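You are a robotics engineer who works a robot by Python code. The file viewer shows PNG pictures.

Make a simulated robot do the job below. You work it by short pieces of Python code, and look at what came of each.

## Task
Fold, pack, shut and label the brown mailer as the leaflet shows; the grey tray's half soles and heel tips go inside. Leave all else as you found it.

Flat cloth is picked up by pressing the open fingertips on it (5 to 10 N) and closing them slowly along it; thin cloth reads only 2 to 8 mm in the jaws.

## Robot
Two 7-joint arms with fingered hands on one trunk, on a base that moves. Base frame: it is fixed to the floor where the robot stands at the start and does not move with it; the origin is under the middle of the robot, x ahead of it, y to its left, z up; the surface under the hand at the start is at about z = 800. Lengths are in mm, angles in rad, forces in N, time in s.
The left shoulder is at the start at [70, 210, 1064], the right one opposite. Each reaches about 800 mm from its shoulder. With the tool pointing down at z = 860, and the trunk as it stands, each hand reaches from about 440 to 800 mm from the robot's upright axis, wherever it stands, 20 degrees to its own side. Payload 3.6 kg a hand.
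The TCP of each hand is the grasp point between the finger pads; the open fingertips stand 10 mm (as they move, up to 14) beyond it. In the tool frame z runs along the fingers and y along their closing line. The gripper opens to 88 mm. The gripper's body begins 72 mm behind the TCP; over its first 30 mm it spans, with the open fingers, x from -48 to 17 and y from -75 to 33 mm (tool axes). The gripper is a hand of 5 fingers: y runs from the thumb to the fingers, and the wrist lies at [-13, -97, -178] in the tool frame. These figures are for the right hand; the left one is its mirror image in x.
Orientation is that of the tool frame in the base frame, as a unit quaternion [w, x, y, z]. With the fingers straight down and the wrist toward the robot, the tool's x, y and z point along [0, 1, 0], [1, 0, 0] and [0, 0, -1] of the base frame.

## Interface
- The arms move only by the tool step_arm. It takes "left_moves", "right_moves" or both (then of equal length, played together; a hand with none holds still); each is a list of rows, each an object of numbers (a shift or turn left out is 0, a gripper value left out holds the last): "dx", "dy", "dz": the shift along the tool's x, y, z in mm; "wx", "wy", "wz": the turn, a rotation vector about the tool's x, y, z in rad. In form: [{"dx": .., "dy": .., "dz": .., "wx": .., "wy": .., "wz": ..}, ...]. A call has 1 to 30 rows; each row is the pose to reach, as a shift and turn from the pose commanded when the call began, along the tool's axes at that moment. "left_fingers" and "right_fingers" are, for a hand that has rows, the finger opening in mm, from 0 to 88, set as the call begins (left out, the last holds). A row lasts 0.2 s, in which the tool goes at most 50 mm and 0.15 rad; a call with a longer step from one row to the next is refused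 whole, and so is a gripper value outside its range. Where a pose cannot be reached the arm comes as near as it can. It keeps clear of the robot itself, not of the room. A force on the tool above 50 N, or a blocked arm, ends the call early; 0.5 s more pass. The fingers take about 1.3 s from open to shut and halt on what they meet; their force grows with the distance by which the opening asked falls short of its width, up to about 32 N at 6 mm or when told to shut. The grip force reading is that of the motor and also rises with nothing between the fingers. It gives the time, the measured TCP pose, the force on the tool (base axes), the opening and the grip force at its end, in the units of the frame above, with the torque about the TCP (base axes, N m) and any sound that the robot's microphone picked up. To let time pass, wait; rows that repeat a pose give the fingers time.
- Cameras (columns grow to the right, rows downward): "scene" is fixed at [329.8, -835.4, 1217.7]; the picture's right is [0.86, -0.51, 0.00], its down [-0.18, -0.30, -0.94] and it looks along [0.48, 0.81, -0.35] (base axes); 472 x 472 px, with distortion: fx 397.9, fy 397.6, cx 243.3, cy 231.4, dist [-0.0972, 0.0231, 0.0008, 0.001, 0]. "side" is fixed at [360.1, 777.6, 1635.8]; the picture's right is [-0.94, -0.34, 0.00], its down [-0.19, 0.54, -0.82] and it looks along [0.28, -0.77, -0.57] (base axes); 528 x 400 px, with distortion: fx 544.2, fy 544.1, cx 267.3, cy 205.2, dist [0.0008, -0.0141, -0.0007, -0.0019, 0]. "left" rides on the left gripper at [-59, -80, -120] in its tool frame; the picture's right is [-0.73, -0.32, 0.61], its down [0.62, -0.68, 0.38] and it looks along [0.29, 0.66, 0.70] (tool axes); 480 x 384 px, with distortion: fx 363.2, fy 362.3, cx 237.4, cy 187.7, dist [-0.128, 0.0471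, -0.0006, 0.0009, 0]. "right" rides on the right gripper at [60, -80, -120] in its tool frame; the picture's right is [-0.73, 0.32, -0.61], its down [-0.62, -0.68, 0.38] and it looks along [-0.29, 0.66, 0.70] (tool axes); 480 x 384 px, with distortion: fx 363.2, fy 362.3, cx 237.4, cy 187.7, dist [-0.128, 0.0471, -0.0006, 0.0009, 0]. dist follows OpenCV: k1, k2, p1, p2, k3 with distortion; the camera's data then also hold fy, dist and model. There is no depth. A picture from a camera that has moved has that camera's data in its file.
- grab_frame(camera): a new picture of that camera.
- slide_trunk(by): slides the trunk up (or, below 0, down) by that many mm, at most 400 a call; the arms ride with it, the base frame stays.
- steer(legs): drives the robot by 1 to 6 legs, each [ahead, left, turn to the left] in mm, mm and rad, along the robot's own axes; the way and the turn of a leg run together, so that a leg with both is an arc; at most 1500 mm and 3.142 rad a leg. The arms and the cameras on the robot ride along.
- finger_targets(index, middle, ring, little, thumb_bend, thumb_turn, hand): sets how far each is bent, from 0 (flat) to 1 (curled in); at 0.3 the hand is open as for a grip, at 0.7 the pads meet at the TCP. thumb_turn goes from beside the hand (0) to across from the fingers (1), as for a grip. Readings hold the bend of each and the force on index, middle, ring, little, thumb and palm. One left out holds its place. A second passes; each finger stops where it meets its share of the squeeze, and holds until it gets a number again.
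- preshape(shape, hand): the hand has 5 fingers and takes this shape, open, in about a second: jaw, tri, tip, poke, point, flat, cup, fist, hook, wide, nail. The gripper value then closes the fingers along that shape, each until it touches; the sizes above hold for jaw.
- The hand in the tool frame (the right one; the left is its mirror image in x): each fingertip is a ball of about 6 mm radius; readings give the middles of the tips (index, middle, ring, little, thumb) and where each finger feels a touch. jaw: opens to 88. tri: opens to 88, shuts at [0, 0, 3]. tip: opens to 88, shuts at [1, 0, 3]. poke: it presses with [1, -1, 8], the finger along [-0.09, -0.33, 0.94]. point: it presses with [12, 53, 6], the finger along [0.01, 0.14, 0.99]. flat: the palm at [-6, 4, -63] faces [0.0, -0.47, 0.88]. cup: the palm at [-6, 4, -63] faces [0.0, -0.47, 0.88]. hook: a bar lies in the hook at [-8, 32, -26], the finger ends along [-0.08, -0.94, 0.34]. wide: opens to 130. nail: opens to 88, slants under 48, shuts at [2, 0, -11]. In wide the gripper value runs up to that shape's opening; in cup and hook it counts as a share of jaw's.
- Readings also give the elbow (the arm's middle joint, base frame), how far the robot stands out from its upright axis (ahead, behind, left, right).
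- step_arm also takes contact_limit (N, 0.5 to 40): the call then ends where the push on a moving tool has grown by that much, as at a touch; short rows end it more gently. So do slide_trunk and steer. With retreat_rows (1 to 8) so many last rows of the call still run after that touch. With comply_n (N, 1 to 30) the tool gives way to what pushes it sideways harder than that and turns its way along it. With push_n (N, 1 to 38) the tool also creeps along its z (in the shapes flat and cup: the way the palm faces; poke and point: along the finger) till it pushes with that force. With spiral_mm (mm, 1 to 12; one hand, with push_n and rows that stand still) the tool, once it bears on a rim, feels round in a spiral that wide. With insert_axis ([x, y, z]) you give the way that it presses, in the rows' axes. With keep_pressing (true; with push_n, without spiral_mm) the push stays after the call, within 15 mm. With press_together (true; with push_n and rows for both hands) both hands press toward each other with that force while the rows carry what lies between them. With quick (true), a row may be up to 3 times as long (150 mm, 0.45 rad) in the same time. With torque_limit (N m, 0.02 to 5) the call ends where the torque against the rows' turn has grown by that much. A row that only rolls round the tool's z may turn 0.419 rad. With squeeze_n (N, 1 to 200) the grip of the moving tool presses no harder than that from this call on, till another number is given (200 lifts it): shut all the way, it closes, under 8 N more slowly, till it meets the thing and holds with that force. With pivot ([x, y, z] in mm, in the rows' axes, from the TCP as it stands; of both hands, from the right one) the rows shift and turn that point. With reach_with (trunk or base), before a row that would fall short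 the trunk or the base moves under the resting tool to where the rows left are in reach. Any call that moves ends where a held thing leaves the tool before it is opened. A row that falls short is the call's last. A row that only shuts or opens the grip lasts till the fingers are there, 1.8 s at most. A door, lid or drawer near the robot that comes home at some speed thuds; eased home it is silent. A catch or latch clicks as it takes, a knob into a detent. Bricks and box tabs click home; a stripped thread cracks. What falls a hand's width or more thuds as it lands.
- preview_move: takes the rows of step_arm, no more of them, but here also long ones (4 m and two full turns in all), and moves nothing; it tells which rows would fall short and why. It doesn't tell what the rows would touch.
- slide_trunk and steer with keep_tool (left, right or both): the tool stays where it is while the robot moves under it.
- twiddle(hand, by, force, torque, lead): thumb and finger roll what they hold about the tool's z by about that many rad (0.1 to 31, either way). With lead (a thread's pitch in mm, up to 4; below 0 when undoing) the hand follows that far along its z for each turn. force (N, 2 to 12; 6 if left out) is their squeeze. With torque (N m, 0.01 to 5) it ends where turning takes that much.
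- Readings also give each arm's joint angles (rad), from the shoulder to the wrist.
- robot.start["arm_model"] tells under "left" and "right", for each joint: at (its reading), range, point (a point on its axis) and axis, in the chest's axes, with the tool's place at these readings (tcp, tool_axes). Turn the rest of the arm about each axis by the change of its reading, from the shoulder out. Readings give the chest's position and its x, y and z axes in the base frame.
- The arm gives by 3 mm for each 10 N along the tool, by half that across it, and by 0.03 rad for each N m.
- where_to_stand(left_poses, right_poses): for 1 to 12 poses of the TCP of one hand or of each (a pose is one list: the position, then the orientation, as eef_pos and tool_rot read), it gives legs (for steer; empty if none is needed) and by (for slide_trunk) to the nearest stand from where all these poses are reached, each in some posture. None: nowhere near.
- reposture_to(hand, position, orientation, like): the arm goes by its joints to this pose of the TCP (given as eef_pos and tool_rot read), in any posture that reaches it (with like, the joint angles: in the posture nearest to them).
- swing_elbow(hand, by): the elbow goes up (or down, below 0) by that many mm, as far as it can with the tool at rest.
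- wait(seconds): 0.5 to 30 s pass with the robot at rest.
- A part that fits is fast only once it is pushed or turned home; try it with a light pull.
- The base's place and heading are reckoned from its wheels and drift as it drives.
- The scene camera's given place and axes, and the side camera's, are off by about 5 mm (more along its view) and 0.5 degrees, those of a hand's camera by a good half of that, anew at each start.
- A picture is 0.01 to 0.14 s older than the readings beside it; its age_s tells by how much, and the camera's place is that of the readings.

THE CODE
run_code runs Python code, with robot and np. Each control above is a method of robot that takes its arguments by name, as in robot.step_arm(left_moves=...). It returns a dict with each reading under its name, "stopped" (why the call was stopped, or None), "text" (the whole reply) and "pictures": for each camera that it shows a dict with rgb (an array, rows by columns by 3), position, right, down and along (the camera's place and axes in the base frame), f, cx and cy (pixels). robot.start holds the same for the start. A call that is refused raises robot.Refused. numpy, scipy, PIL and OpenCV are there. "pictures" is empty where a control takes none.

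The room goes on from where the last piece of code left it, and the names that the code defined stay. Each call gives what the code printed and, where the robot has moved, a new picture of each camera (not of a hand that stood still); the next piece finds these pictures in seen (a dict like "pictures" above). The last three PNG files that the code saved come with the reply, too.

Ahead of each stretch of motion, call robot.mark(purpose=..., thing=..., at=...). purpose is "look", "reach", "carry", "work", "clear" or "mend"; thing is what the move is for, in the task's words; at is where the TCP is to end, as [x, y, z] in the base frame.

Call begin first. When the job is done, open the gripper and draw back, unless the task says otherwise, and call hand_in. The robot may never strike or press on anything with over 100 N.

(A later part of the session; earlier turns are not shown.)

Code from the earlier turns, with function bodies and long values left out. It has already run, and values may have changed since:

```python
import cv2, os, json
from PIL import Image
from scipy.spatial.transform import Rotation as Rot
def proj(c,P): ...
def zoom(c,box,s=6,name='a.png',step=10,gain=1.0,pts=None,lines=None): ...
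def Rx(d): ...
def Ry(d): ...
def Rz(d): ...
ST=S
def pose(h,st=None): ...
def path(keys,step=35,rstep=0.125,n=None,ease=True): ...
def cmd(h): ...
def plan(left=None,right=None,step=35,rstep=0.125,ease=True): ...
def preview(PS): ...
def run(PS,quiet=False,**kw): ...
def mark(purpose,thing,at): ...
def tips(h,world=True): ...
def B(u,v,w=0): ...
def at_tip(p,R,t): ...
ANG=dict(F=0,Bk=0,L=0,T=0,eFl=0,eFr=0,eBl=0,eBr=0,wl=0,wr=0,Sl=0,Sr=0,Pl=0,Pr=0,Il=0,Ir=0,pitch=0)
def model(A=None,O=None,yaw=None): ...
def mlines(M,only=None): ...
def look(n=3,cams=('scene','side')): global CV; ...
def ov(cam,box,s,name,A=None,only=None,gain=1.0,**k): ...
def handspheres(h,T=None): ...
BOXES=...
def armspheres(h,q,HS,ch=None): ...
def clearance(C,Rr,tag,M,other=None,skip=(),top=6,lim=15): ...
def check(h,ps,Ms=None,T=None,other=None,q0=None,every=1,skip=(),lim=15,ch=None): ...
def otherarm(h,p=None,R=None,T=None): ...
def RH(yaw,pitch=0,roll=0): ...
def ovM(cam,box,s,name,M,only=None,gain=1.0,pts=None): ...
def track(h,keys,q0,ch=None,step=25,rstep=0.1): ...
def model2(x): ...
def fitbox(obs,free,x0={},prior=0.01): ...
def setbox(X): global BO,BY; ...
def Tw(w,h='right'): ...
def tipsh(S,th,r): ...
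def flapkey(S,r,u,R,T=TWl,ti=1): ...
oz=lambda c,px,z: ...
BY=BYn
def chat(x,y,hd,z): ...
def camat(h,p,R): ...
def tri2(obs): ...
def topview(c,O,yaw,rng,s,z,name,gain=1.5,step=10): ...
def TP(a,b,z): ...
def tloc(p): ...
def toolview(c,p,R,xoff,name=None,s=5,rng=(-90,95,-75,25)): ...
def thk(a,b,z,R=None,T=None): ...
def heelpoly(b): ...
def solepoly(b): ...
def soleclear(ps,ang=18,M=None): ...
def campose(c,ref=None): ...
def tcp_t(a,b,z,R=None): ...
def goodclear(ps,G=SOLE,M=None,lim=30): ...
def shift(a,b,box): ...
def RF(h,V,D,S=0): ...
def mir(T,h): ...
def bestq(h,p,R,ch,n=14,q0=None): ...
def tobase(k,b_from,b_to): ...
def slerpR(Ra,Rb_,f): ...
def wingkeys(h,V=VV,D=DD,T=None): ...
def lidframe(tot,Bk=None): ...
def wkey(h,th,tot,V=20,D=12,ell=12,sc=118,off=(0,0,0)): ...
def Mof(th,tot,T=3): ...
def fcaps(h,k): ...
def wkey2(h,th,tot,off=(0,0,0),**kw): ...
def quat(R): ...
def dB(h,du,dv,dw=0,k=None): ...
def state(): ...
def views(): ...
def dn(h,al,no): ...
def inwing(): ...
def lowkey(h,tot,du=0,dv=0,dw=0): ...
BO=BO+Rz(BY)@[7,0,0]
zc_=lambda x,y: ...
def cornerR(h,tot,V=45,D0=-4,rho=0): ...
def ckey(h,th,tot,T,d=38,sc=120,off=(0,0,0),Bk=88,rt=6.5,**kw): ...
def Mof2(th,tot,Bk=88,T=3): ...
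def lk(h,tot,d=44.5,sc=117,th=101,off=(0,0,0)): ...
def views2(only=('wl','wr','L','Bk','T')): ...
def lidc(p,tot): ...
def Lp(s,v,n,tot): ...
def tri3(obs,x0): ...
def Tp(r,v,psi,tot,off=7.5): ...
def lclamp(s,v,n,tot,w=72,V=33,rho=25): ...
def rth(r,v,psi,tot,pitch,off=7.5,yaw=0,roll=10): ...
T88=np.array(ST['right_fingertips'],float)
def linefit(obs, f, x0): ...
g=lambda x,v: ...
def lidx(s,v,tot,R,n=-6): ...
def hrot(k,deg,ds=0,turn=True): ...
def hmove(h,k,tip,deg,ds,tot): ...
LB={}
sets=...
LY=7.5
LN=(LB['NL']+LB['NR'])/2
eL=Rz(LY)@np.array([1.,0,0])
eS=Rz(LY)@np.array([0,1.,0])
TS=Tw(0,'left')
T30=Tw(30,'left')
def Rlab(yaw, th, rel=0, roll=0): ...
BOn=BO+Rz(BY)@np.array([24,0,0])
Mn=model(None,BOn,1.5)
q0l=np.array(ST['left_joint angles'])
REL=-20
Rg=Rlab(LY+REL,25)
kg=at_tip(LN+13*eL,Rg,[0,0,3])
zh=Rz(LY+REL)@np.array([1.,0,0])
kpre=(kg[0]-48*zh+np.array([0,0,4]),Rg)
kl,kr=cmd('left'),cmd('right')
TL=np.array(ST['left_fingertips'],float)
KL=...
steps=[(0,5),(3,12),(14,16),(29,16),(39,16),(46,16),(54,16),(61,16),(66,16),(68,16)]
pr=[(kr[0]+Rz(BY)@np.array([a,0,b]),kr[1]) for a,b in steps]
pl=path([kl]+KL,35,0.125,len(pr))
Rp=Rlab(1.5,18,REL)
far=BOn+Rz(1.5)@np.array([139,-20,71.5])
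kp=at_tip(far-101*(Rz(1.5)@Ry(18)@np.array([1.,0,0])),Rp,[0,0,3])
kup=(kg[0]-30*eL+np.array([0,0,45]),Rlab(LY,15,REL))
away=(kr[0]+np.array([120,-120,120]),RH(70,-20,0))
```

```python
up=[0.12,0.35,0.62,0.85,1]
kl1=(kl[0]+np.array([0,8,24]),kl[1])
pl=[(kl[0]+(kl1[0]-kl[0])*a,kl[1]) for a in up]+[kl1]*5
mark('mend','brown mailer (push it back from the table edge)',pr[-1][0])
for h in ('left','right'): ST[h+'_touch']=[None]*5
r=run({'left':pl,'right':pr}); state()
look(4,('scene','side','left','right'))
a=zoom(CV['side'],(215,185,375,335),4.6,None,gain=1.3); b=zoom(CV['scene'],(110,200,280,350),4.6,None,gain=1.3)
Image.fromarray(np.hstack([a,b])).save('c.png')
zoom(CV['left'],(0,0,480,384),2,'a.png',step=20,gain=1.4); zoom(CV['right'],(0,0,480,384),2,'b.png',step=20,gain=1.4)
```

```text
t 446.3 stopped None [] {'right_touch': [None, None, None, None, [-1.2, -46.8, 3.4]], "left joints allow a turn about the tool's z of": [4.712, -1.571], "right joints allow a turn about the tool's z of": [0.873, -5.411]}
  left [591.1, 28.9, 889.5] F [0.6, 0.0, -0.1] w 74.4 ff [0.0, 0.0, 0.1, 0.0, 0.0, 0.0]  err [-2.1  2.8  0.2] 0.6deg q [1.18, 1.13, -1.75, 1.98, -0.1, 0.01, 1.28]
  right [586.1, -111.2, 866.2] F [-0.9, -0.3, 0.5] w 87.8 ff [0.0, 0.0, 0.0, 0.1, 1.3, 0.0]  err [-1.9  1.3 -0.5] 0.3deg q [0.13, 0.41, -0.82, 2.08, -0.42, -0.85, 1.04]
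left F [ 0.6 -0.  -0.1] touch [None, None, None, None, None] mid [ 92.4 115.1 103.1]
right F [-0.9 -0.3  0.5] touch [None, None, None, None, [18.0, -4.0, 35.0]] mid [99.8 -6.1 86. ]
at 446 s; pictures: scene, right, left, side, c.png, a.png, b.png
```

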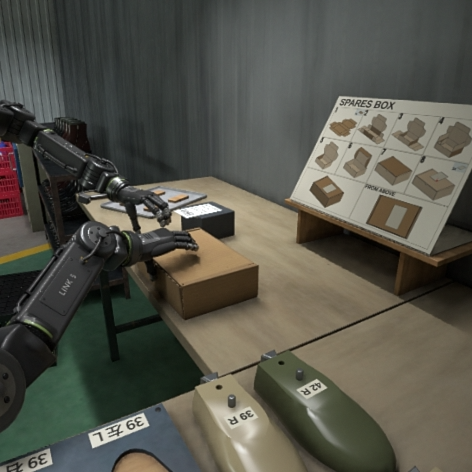

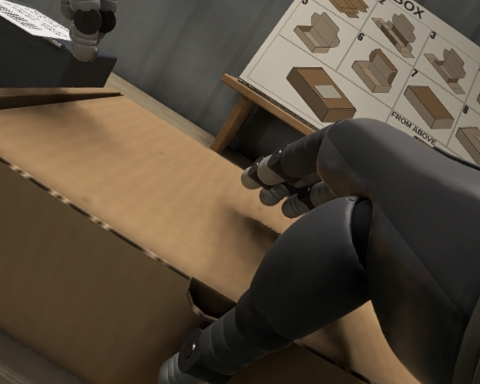

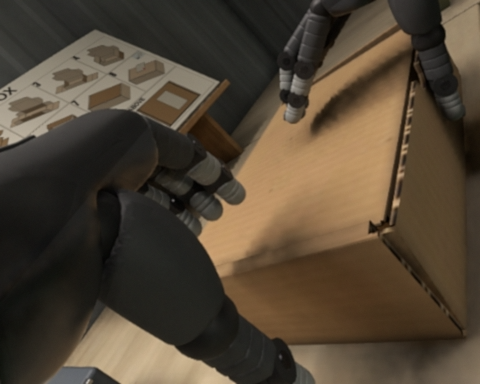

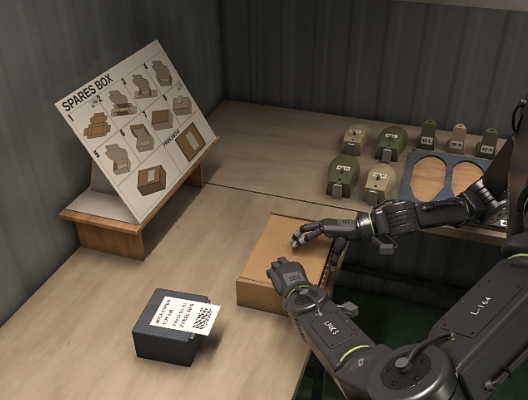

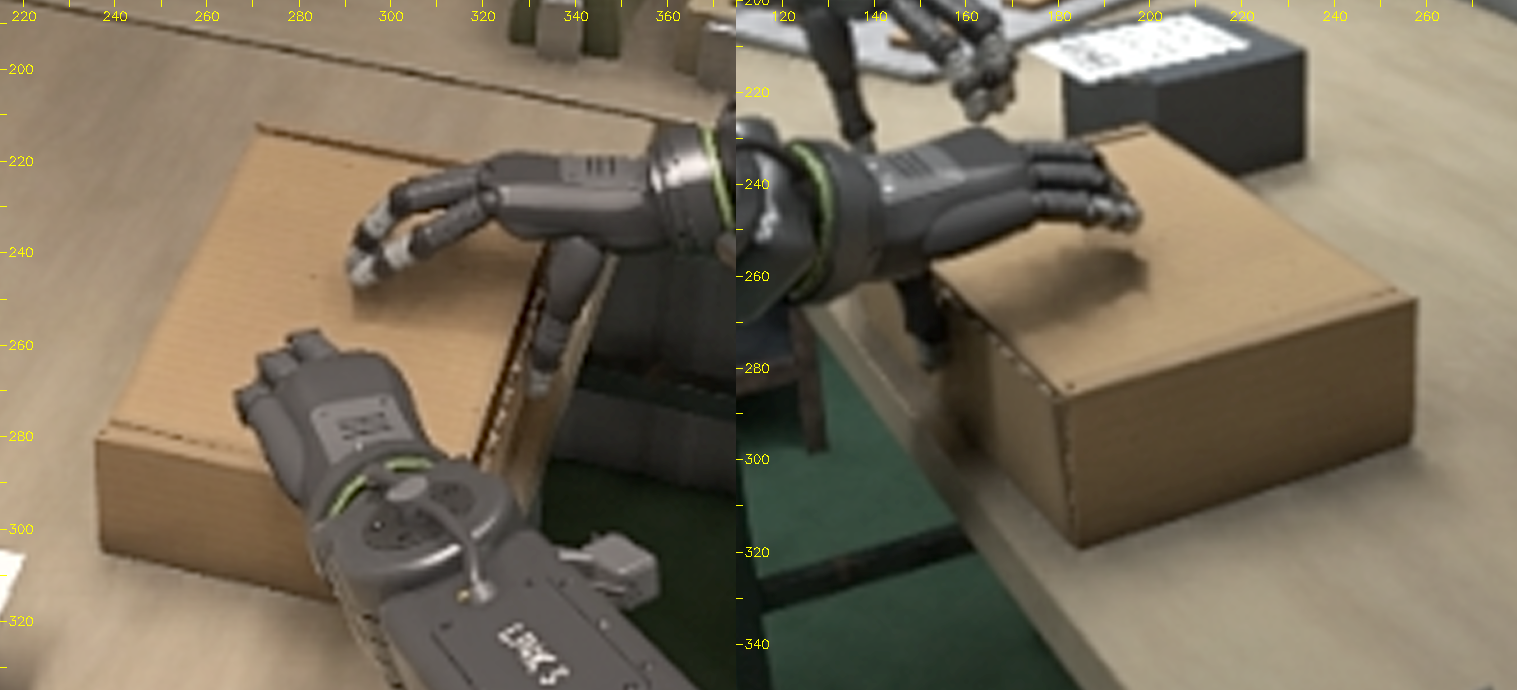

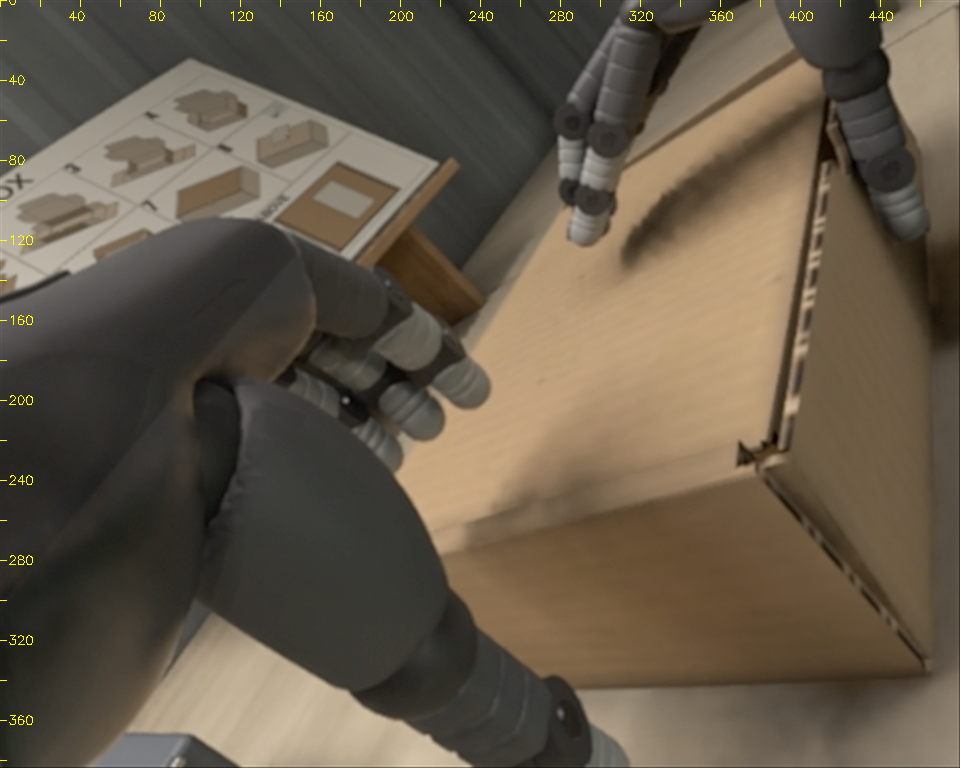

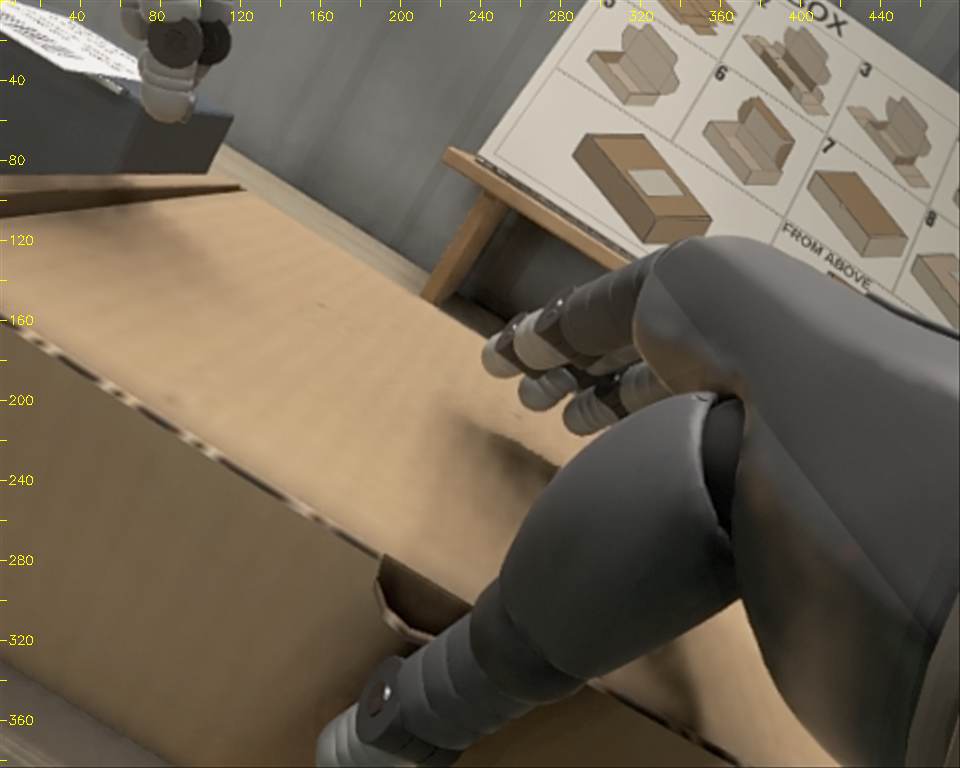

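```python
X=fitbox([('scene','F',2,(180,285.8)),('scene','F',3,(184.5,319.3)),('scene','Bk',3,(256.7,295.8)),('scene','Bk',2,(258,265)),('side','Bk',0,(236.8,305)),('side','Bk',1,(235.7,280)),('side','Bk',2,(271,211.5)),('left','F',0,(464,333)),('left','F',1,(381,230)),('left','L',1,(376,226))],['x','y','yaw','F','Bk','L'],x0={'x':BO[0]+22},prior=0.05)
setbox(X); ANG['L']=181.7-ANG['Bk']
kl,kr=cmd('left'),cmd('right')
KL=[(kl[0]+np.array([10,62,16]),slerpR(kl[1],Rg,0.45)),(kpre[0]-12*zh+np.array([0,0,10]),slerpR(kl[1],Rg,0.95)),kpre]
TS_R=Tw(0,'right'); Rw=RH(BY+62,-8,0)
kw=at_tip(B(120,-100,130),Rw,[0,0,3])
KR=[(kr[0]+np.array([-9,0,8]),kr[1]),(kr[0]+np.array([-4,-18,58]),slerpR(kr[1],Rw,0.3)),(kw[0]+np.array([-22,6,8]),slerpR(kr[1],Rw,0.8)),kw]
PS=plan(left=KL,right=KR)
ql=check('left',PS['left'],None,TL,lim=14); qr=check('right',PS['right'],None,T88,lim=14); print(ql.round(2),qr.round(2))
preview(PS)
```

```text
{'x': 551.5, 'y': -111.4, 'yaw': 2.4, 'F': 88.4, 'Bk': 89.8, 'L': 91.7}
[[0.8, -0.5], [-0.8, -0.9], [-0.1, -0.6], [-0.5, -0.9], [-0.2, -2.3], [-0.4, -2.0], [0.0, -0.2], [-0.0, -0.5], [0.8, 0.7], [0.2, -0.1]]
0 [593.  34. 893.] ik 0/0 m0.53 j4 []
1 [595.  50. 899.] ik 0/0 m0.50 j4 []
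2 [598.  65. 903.] ik 0/0 m0.48 j4 []
3 [601.  80. 905.] ik 0/0 m0.48 j4 []
4 [606.  96. 905.] ik 0/0 m0.49 j4 []
5 [614. 116. 904.] ik 0/0 m0.54 j4 []
6 [625. 135. 900.] ik 0/0 m0.60 j4 []
7 [639. 150. 896.] ik 0/0 m0.67 j4 []
8 [654. 155. 889.] ik 0/0 m0.76 j4 []
9 [665. 153. 880.] ik 0/0 m0.69 j2 []
0 [ 579. -113.  878.] ik 0/0 m0.39 j4 [(6.2, 'F', 'f4_5'), (12.3, 'T', 'f4_5')]
1 [ 580. -117.  901.] ik 0/0 m0.33 j4 [(4.9, 'F', 'f4_5'), (12.5, 'L', 'f4_5'), (12.5, 'T', 'f4_5')]
2 [ 583. -126.  920.] ik 0/0 m0.29 j4 []
3 [ 588. -137.  929.] ik 0/0 m0.31 j4 []
4 [ 601. -155.  935.] ik 0/0 m0.37 j4 []
5 [ 620. -175.  940.] ik 0/0 m0.47 j4 []
6 [ 640. -193.  943.] ik 0/0 m0.60 j4 []
7 [ 656. -202.  944.] ik 0/0 m0.61 j6 []
8 [ 669. -206.  939.] ik 0/0 m0.52 j6 []
9 [ 675. -207.  936.] ik 0/0 m0.47 j6 []
[-0.1  0.3  0.   1.7 -0.5  0.3  0.8] [ 1.1  0.7 -1.1  1.6  1.6 -0.9 -0.5]
10 rows; every row is in reach
left fingertips at the last pose, as now bent (base frame): [[681.0, 146.0, 913.0], [683.0, 159.0, 914.0], [683.0, 174.0, 912.0], [674.0, 187.0, 914.0], [643.0, 162.0, 834.0]]
right fingertips at the last pose, as now bent (base frame): [[691.0, -160.0, 941.0], [705.0, -166.0, 940.0], [717.0, -172.0, 943.0], [727.0, -181.0, 959.0], [653.0, -253.0, 928.0]]
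at 446 s; pictures: scene, side
```

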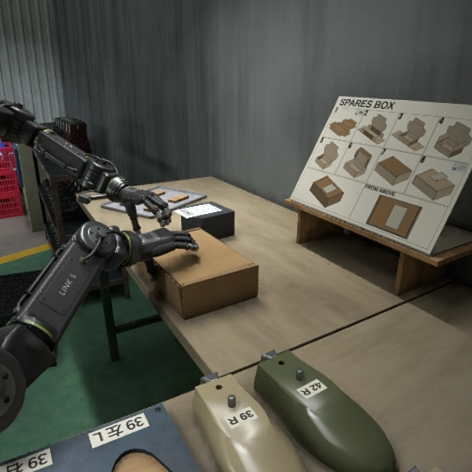

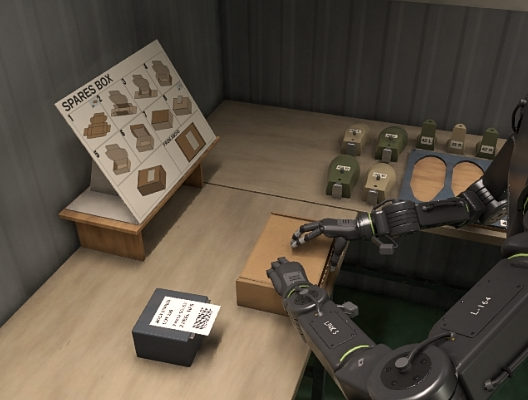

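```python
KR=[(kr[0]+np.array([-11,0,8]),kr[1]),(kr[0]+np.array([-9,-16,60]),slerpR(kr[1],Rw,0.27)),(kw[0]+np.array([-22,6,8]),slerpR(kr[1],Rw,0.8)),kw]
PS=plan(left=KL,right=KR)
mark('reach','label on the printer',kpre[0])
for h in ('left','right'): ST[h+'_touch']=[None]*5
r=run(PS,left_fingers=30,squeeze_n=10); state(); print(np.round(ST['left_fingertips'],1).tolist())
look(5,('scene','side','left','right'))
LP=np.array([LB[k] for k in ('NL','FL','FR','NR','NL')])
zoom(CV['left'],(0,0,480,384),2,'a.png',step=20,gain=1.3,lines=[LP]); ov('right',(0,0,480,384),2,'b.png',only=('L','F','Sl','Sr'),gain=1.3)
a=zoom(CV['side'],(120,200,375,390),3.2,None,gain=1.3); b=zoom(CV['scene'],(90,160,280,350),3.2,None,gain=1.3)
Image.fromarray(np.hstack([a,b])).save('c.png')
```

```text
t 448.9 stopped None [] {"left joints allow a turn about the tool's z of": [4.014, -0.873], "right joints allow a turn about the tool's z of": [2.967, -1.047]}
  left [664.2, 154.3, 881.4] F [0.5, -0.1, -0.1] w 28.5 ff [0.1, 0.1, 0.0, 0.1, 0.0, 0.0]  err [-1.2  1.6  1.8] 0.2deg q [-0.13, 0.3, 0.04, 1.71, -0.49, 0.28, 0.81]
  right [674.1, -206.5, 935.4] F [0.3, -0.1, 0.2] w 85.7 ff [0.0, 0.1, 0.0, 0.0, 0.0, 0.0]  err [-1.2  0.1 -0.6] 0.3deg q [1.02, 0.72, -1.04, 1.58, 1.5, -0.99, -0.49]
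left F [ 0.5 -0.1 -0.1] touch [None, None, None, None, None] mid [137.6 266.   95.1]
right F [ 0.3 -0.1  0.2] touch [None, None, None, None, None] mid [150.  -61.  136.7]
[[-4.4, 21.3, 2.6], [8.7, 20.2, 3.9], [24.4, 22.3, -0.2], [36.0, 23.6, -11.0], [-0.6, -21.8, 3.1]]
at 449 s; pictures: scene, right, left, side, a.png, b.png, c.png
```

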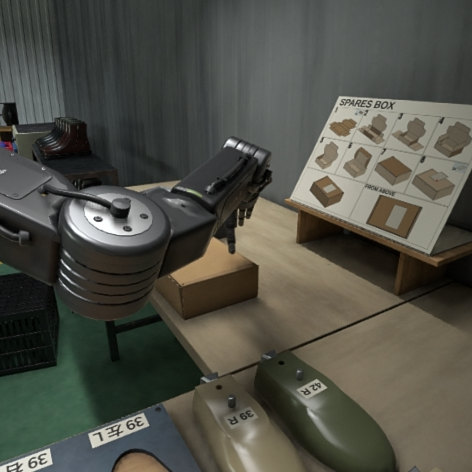

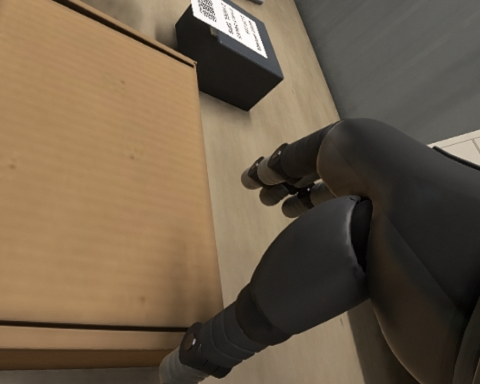

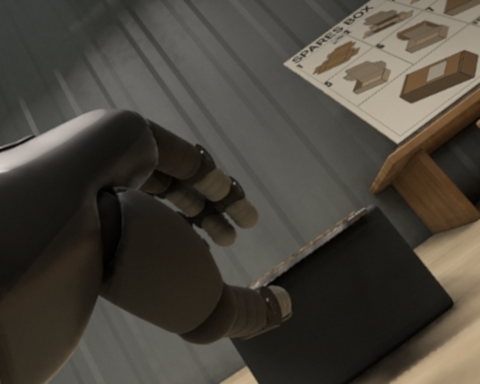

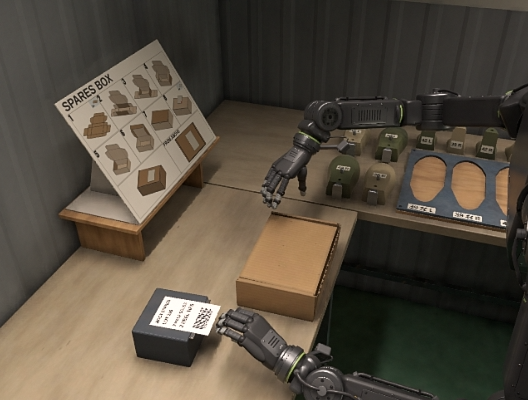

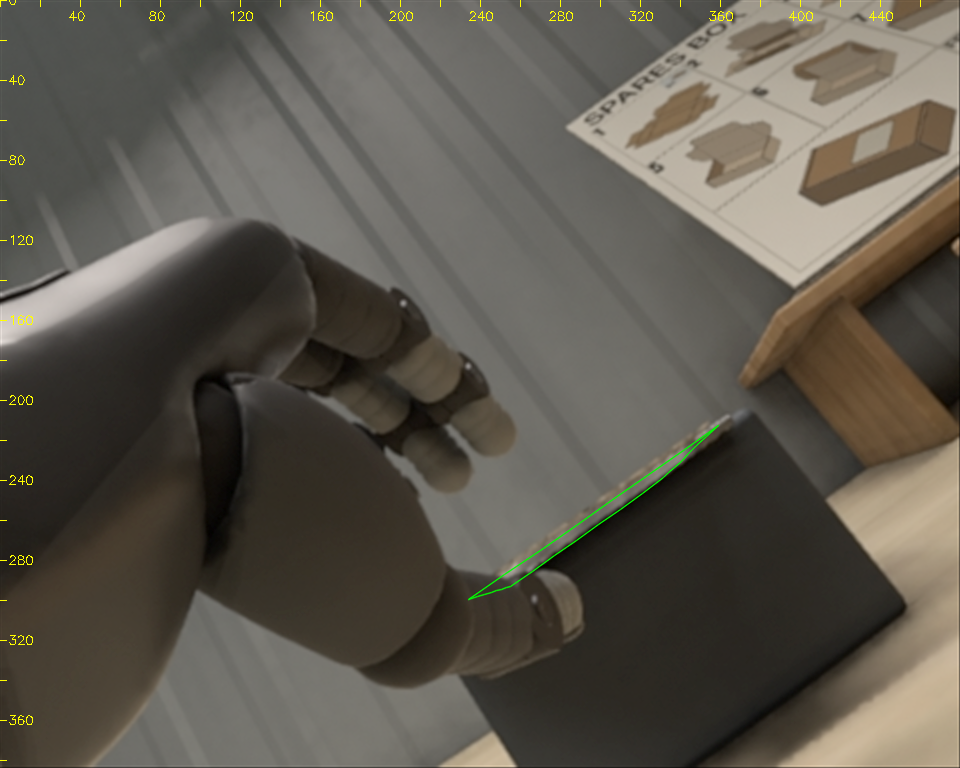

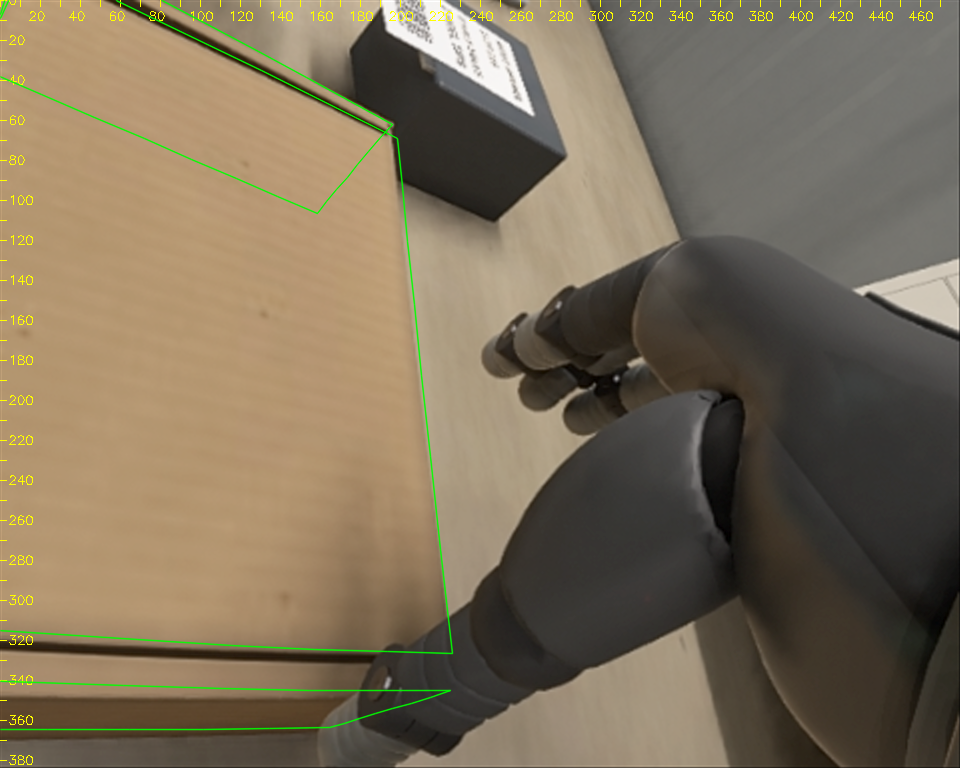

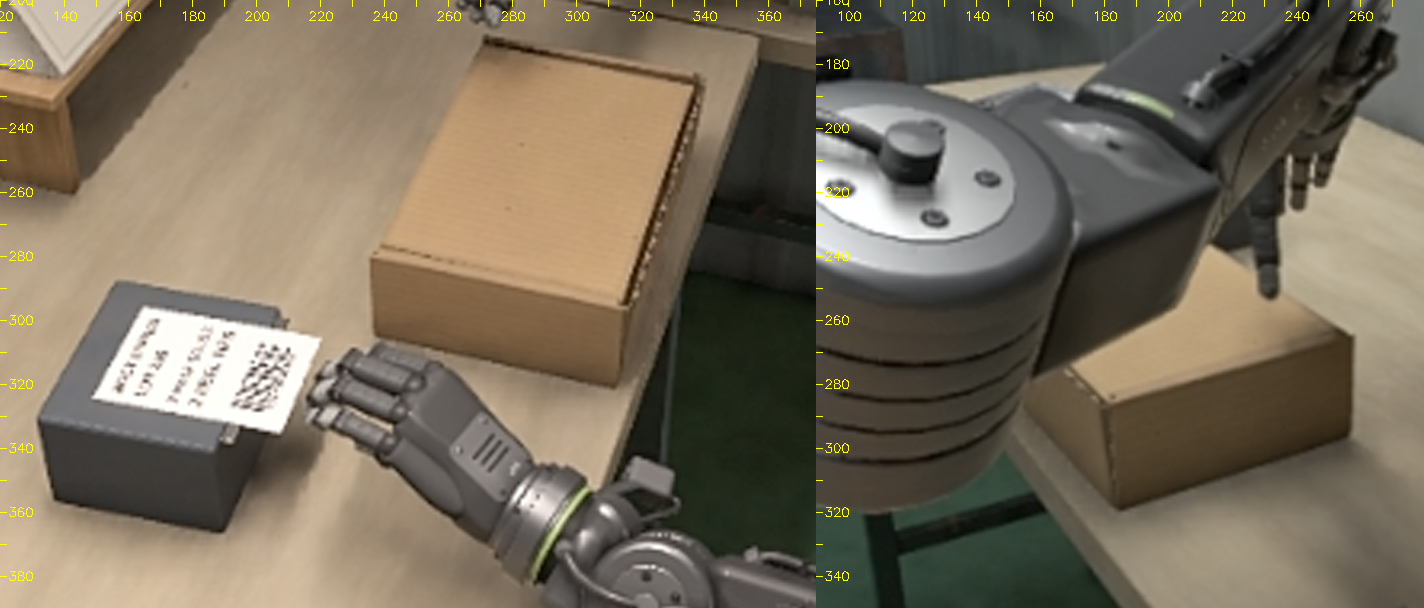

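```python
VW3=dict(CV)
zoom(CV['left'],(235,190,385,310),8,'a.png',gain=2.0,pts=np.array([LB['NR'],LB['FR'],LB['barR'],LB['pNR'],(LB['NR']+LB['NL'])/2]))
zoom(CV['right'],(170,0,300,115),8,'b.png',gain=1.2,pts=np.array([LB['NR'],LB['FR'],LB['FL'],LB['barR'],LB['pNR']]))
print(CV['left']['position'])
```

```text
[512.7 126.7 862.3]
at 449 s; pictures: a.png, b.png
```

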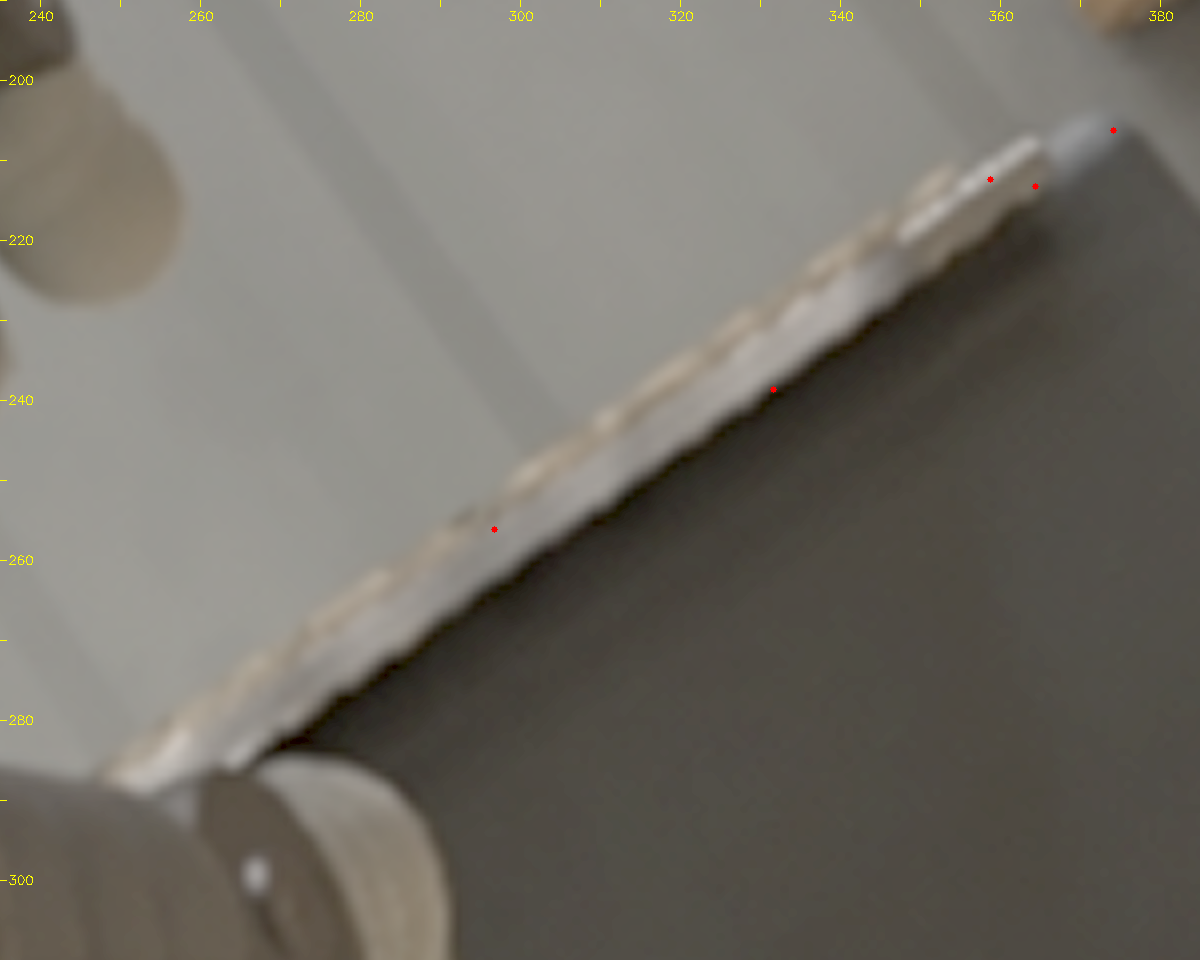

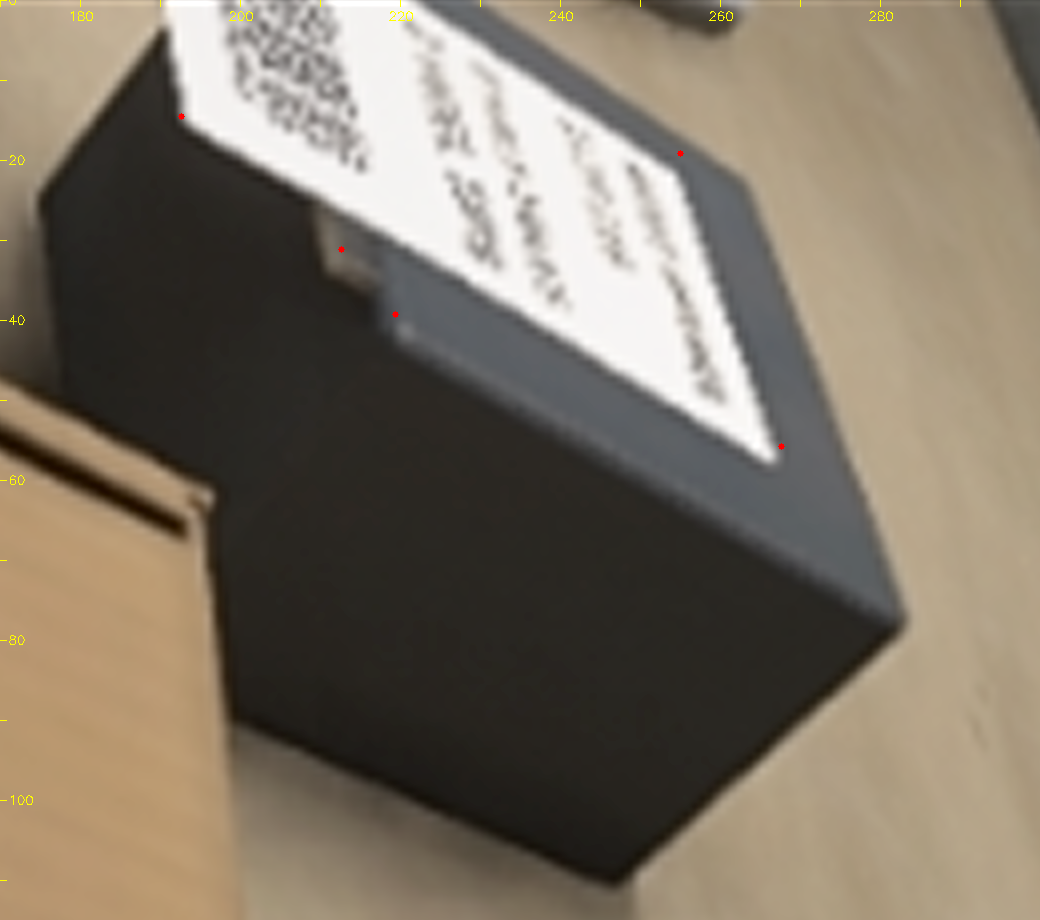

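```python
P,e=tri3([(CV['left'],np.array((354.5,210.7))),(CV['right'],np.array((192.6,15.2))),(CV['side'],np.array((220.8,305.8)))],LB['NR']); print(P.round(1),e.round(1))
for z in (874,875,876):
    q=LN.copy(); q[2]=z; print(z,proj(CV['left'],np.array([q,q+20*eS,q-20*eS])).round(1).tolist())
# box pose from right cam + side
X=fitbox([('scene','F',2,(180,285.8)),('scene','F',3,(184.5,319.3)),('scene','Bk',3,(256.7,295.8)),('scene','Bk',2,(258,265)),('side','Bk',0,(236.8,305)),('side','Bk',1,(235.7,280)),('side','Bk',2,(271,211.5)),('side','F',0,(312.5,320.8)),('side','F',1,(316,295.5)),('side','F',2,(340,224.5)),('right','Bk',1,(196,62.5))],['x','y','yaw','F','Bk'],prior=0.05)
ovM('side',(225,200,350,330),7,'a.png',model2(X),only=('L','F','Sl','Sr'),gain=1.2)
zoom(CV['right'],(0,290,240,384),5,'b.png',gain=1.3,lines=mlines(model2(X),('L','Sr','Ir')))
```

```text
[706.3 102.  874.9] [ 1.   0.5  1.  -2.  -0.4 -0.3]
874 [[296.6, 255.9], [264.7, 278.4], [328.1, 233.3]]
875 [[295.5, 254.3], [263.5, 276.8], [326.9, 231.8]]
876 [[294.3, 252.7], [262.4, 275.2], [325.7, 230.2]]
{'x': 550.9, 'y': -111.7, 'yaw': 2.9, 'F': 86.3, 'Bk': 89.7}
[[-0.2, -0.1], [-0.5, -0.9], [-0.2, -0.9], [-0.6, -1.2], [0.4, -1.8], [0.2, -1.5], [-0.4, 0.0], [-0.2, -1.0], [0.2, 0.2], [-0.3, -0.6], [0.1, -0.3]]
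at 449 s; pictures: a.png, b.png
```

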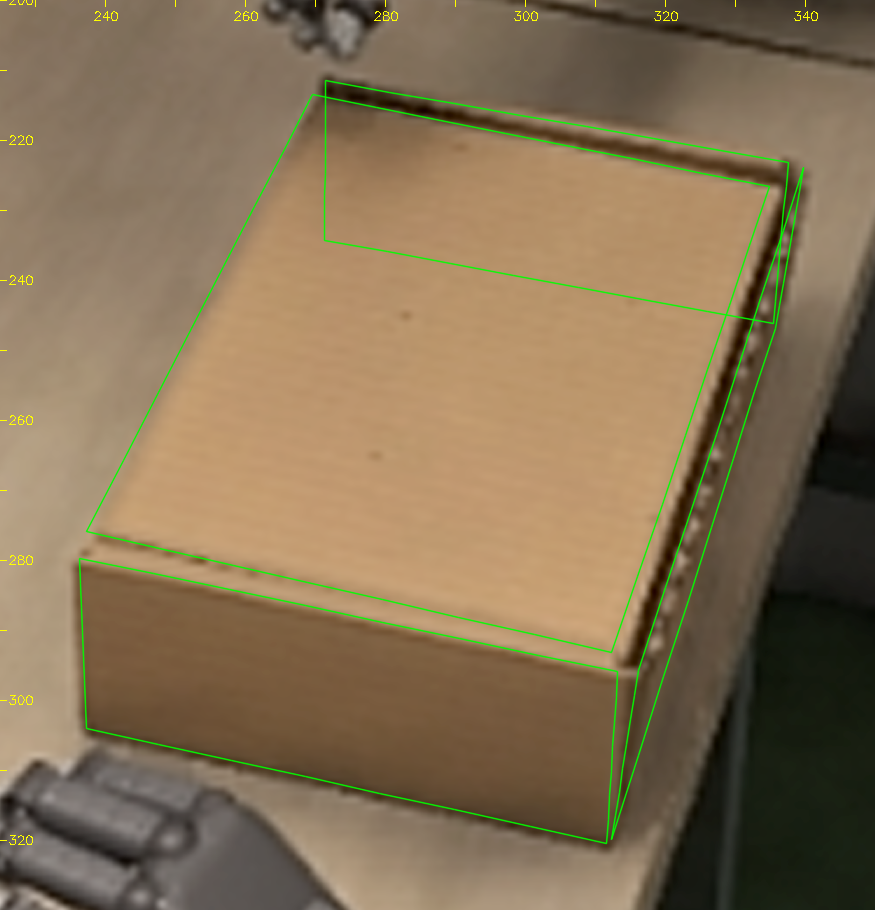

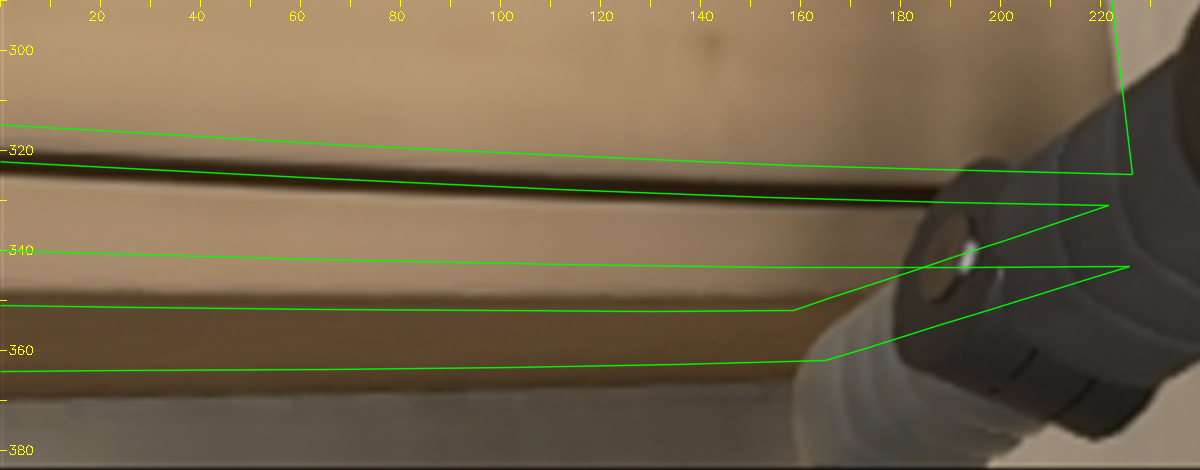

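```python
setbox(X); BY=2.7; ANG['L']=181.7-ANG['Bk']
LN=np.array([702.3,140.5,875.3]); kg=at_tip(LN+13*eL,Rg,[0,-0.5,3]); kgc=(kg[0]+np.array([1.0,-1.3,-1.2]),Rg)
PS=plan(left=[(kgc[0]-22*zh+np.array([0,0,0.5]),Rg),kgc],step=16)
mark('reach','label on the printer',kg[0])
ST['left_touch']=[None]*5
r=run(PS,left_fingers=18)
print((pose('left')[0]-kg[0]).round(1),[np.round([(p-LN)@eL,(p-LN)@eS,p[2]-LN[2]],1).tolist() for p in tips('left')])
look(4,('side','left'))
zoom(CV['left'],(160,130,400,350),4,'a.png',gain=1.8); zoom(CV['side'],(125,275,275,375),7,'b.png',gain=1.1)
```

```text
t 450.3 stopped None [] {"left joints allow a turn about the tool's z of": [4.014, -0.698]}
  left [712.5, 143.1, 877.9] F [-0.6, -1.2, 0.2] w 16.3 ff [0.0, 0.0, 0.0, 0.0, 0.1, 0.1]  err [-1.2  1.7  2.1] 0.2deg q [0.04, 0.27, -0.01, 1.54, -0.5, 0.29, 0.79]
[-0.2  0.4  0.9] [[17.5, -6.9, 14.9], [22.9, 5.9, 14.8], [25.0, 21.9, 17.7], [19.9, 35.3, 22.9], [6.9, 3.5, -13.5]]
at 450 s; pictures: scene, left, side, a.png, b.png
```

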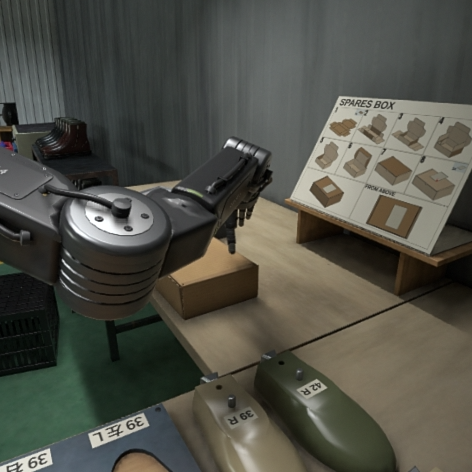

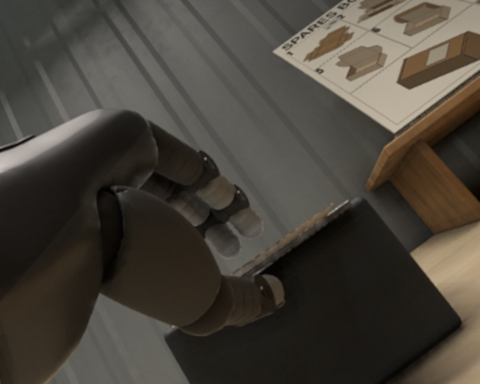

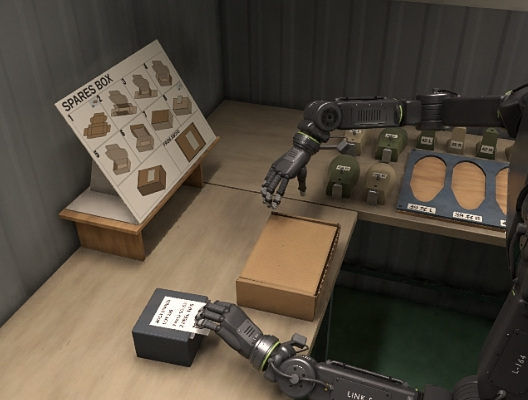

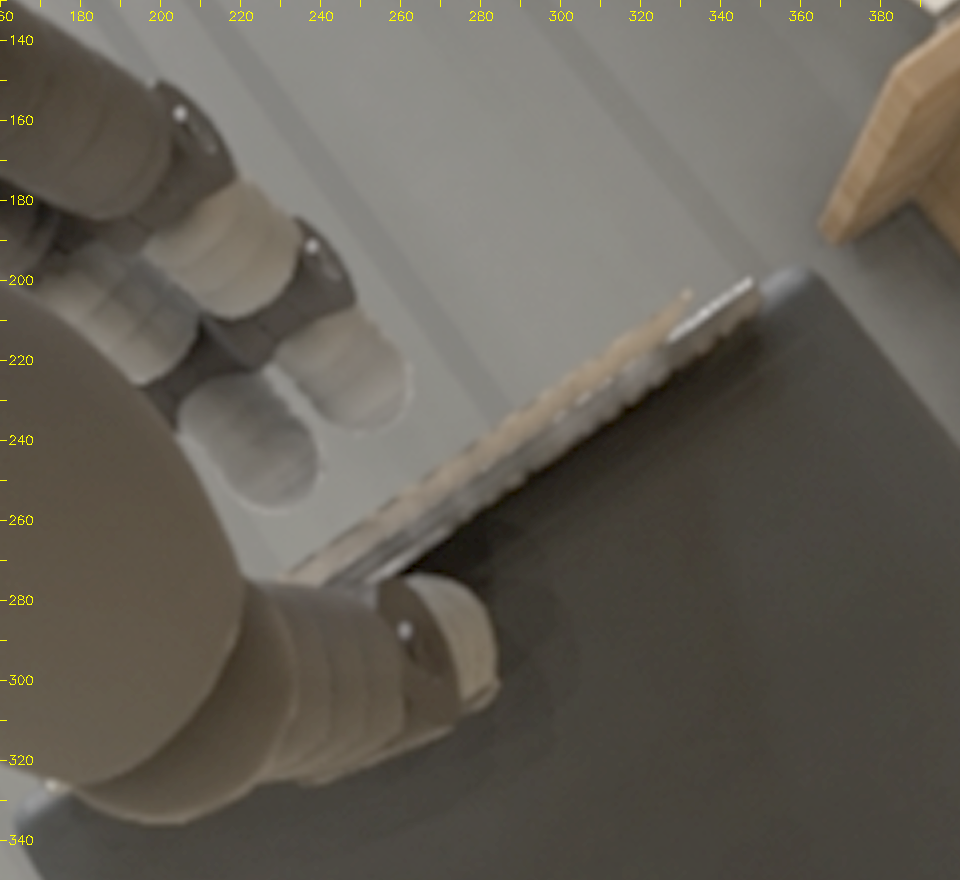

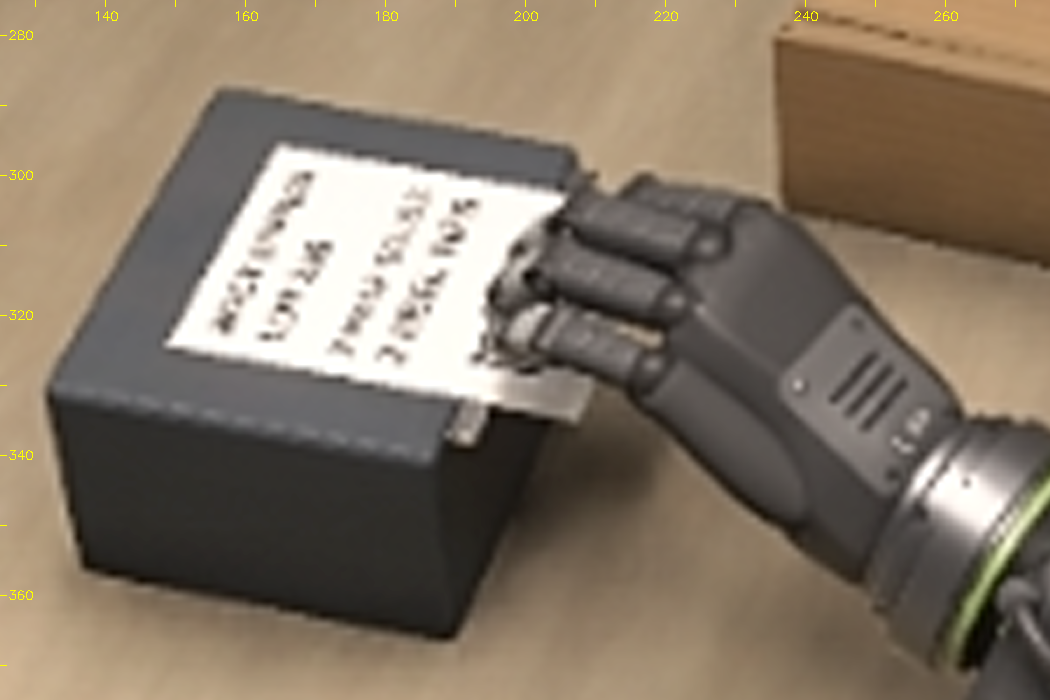

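```python
ST['left_touch']=[None]*5
r=run({'left':[cmd('left')]},left_fingers=0,squeeze_n=8)
print([np.round([(p-LN)@eL,(p-LN)@eS,p[2]-LN[2]],1).tolist() for p in tips('left')],np.round(ST['left_fingertips'],1).tolist(),ST['left_finger_force'])
look(4,('side','left','right'))
zoom(CV['left'],(160,130,400,350),4,'a.png',gain=1.8); zoom(CV['side'],(125,275,275,375),7,'b.png',gain=1.1); zoom(CV['right'],(170,0,300,115),7,'c.png',gain=1.2,pts=np.array([LB['NR'],LB['FR'],LB['FL'],LB['barR'],LB['pNR']]))
```

```text
t 451.9 stopped None [] {'left_mean force': [-0.34, -0.07, 0.82], 'left_touch': [[-3.8, 1.2, 2.9], [8.9, 0.6, 5.0], [22.7, -0.9, 1.7], None, [0.1, -2.8, -2.5]], 'right_mean force': [0.04, 0.11, 0.05], "left joints allow a turn about the tool's z of": [4.014, -0.698]}
  left [712.2, 143.2, 878.5] F [-0.8, -0.5, 3.2] w 1.2 ff [2.8, 3.4, 2.8, 0.0, 5.9, 0.1]  err [-1.5  1.8  2.7] 0.4deg q [0.04, 0.27, -0.01, 1.54, -0.5, 0.29, 0.79]
[[12.3, -5.2, 6.8], [17.4, 8.4, 7.1], [20.0, 22.8, 6.4], [14.4, 38.5, 9.8], [9.3, 1.5, -3.0]] [[-5.5, 5.1, 2.3], [9.1, 5.4, 2.4], [23.5, 3.6, 0.5], [36.4, 2.2, -10.5], [-0.2, -6.0, 1.9]] 7.7
at 452 s; pictures: scene, left, side, a.png, b.png, c.png
```

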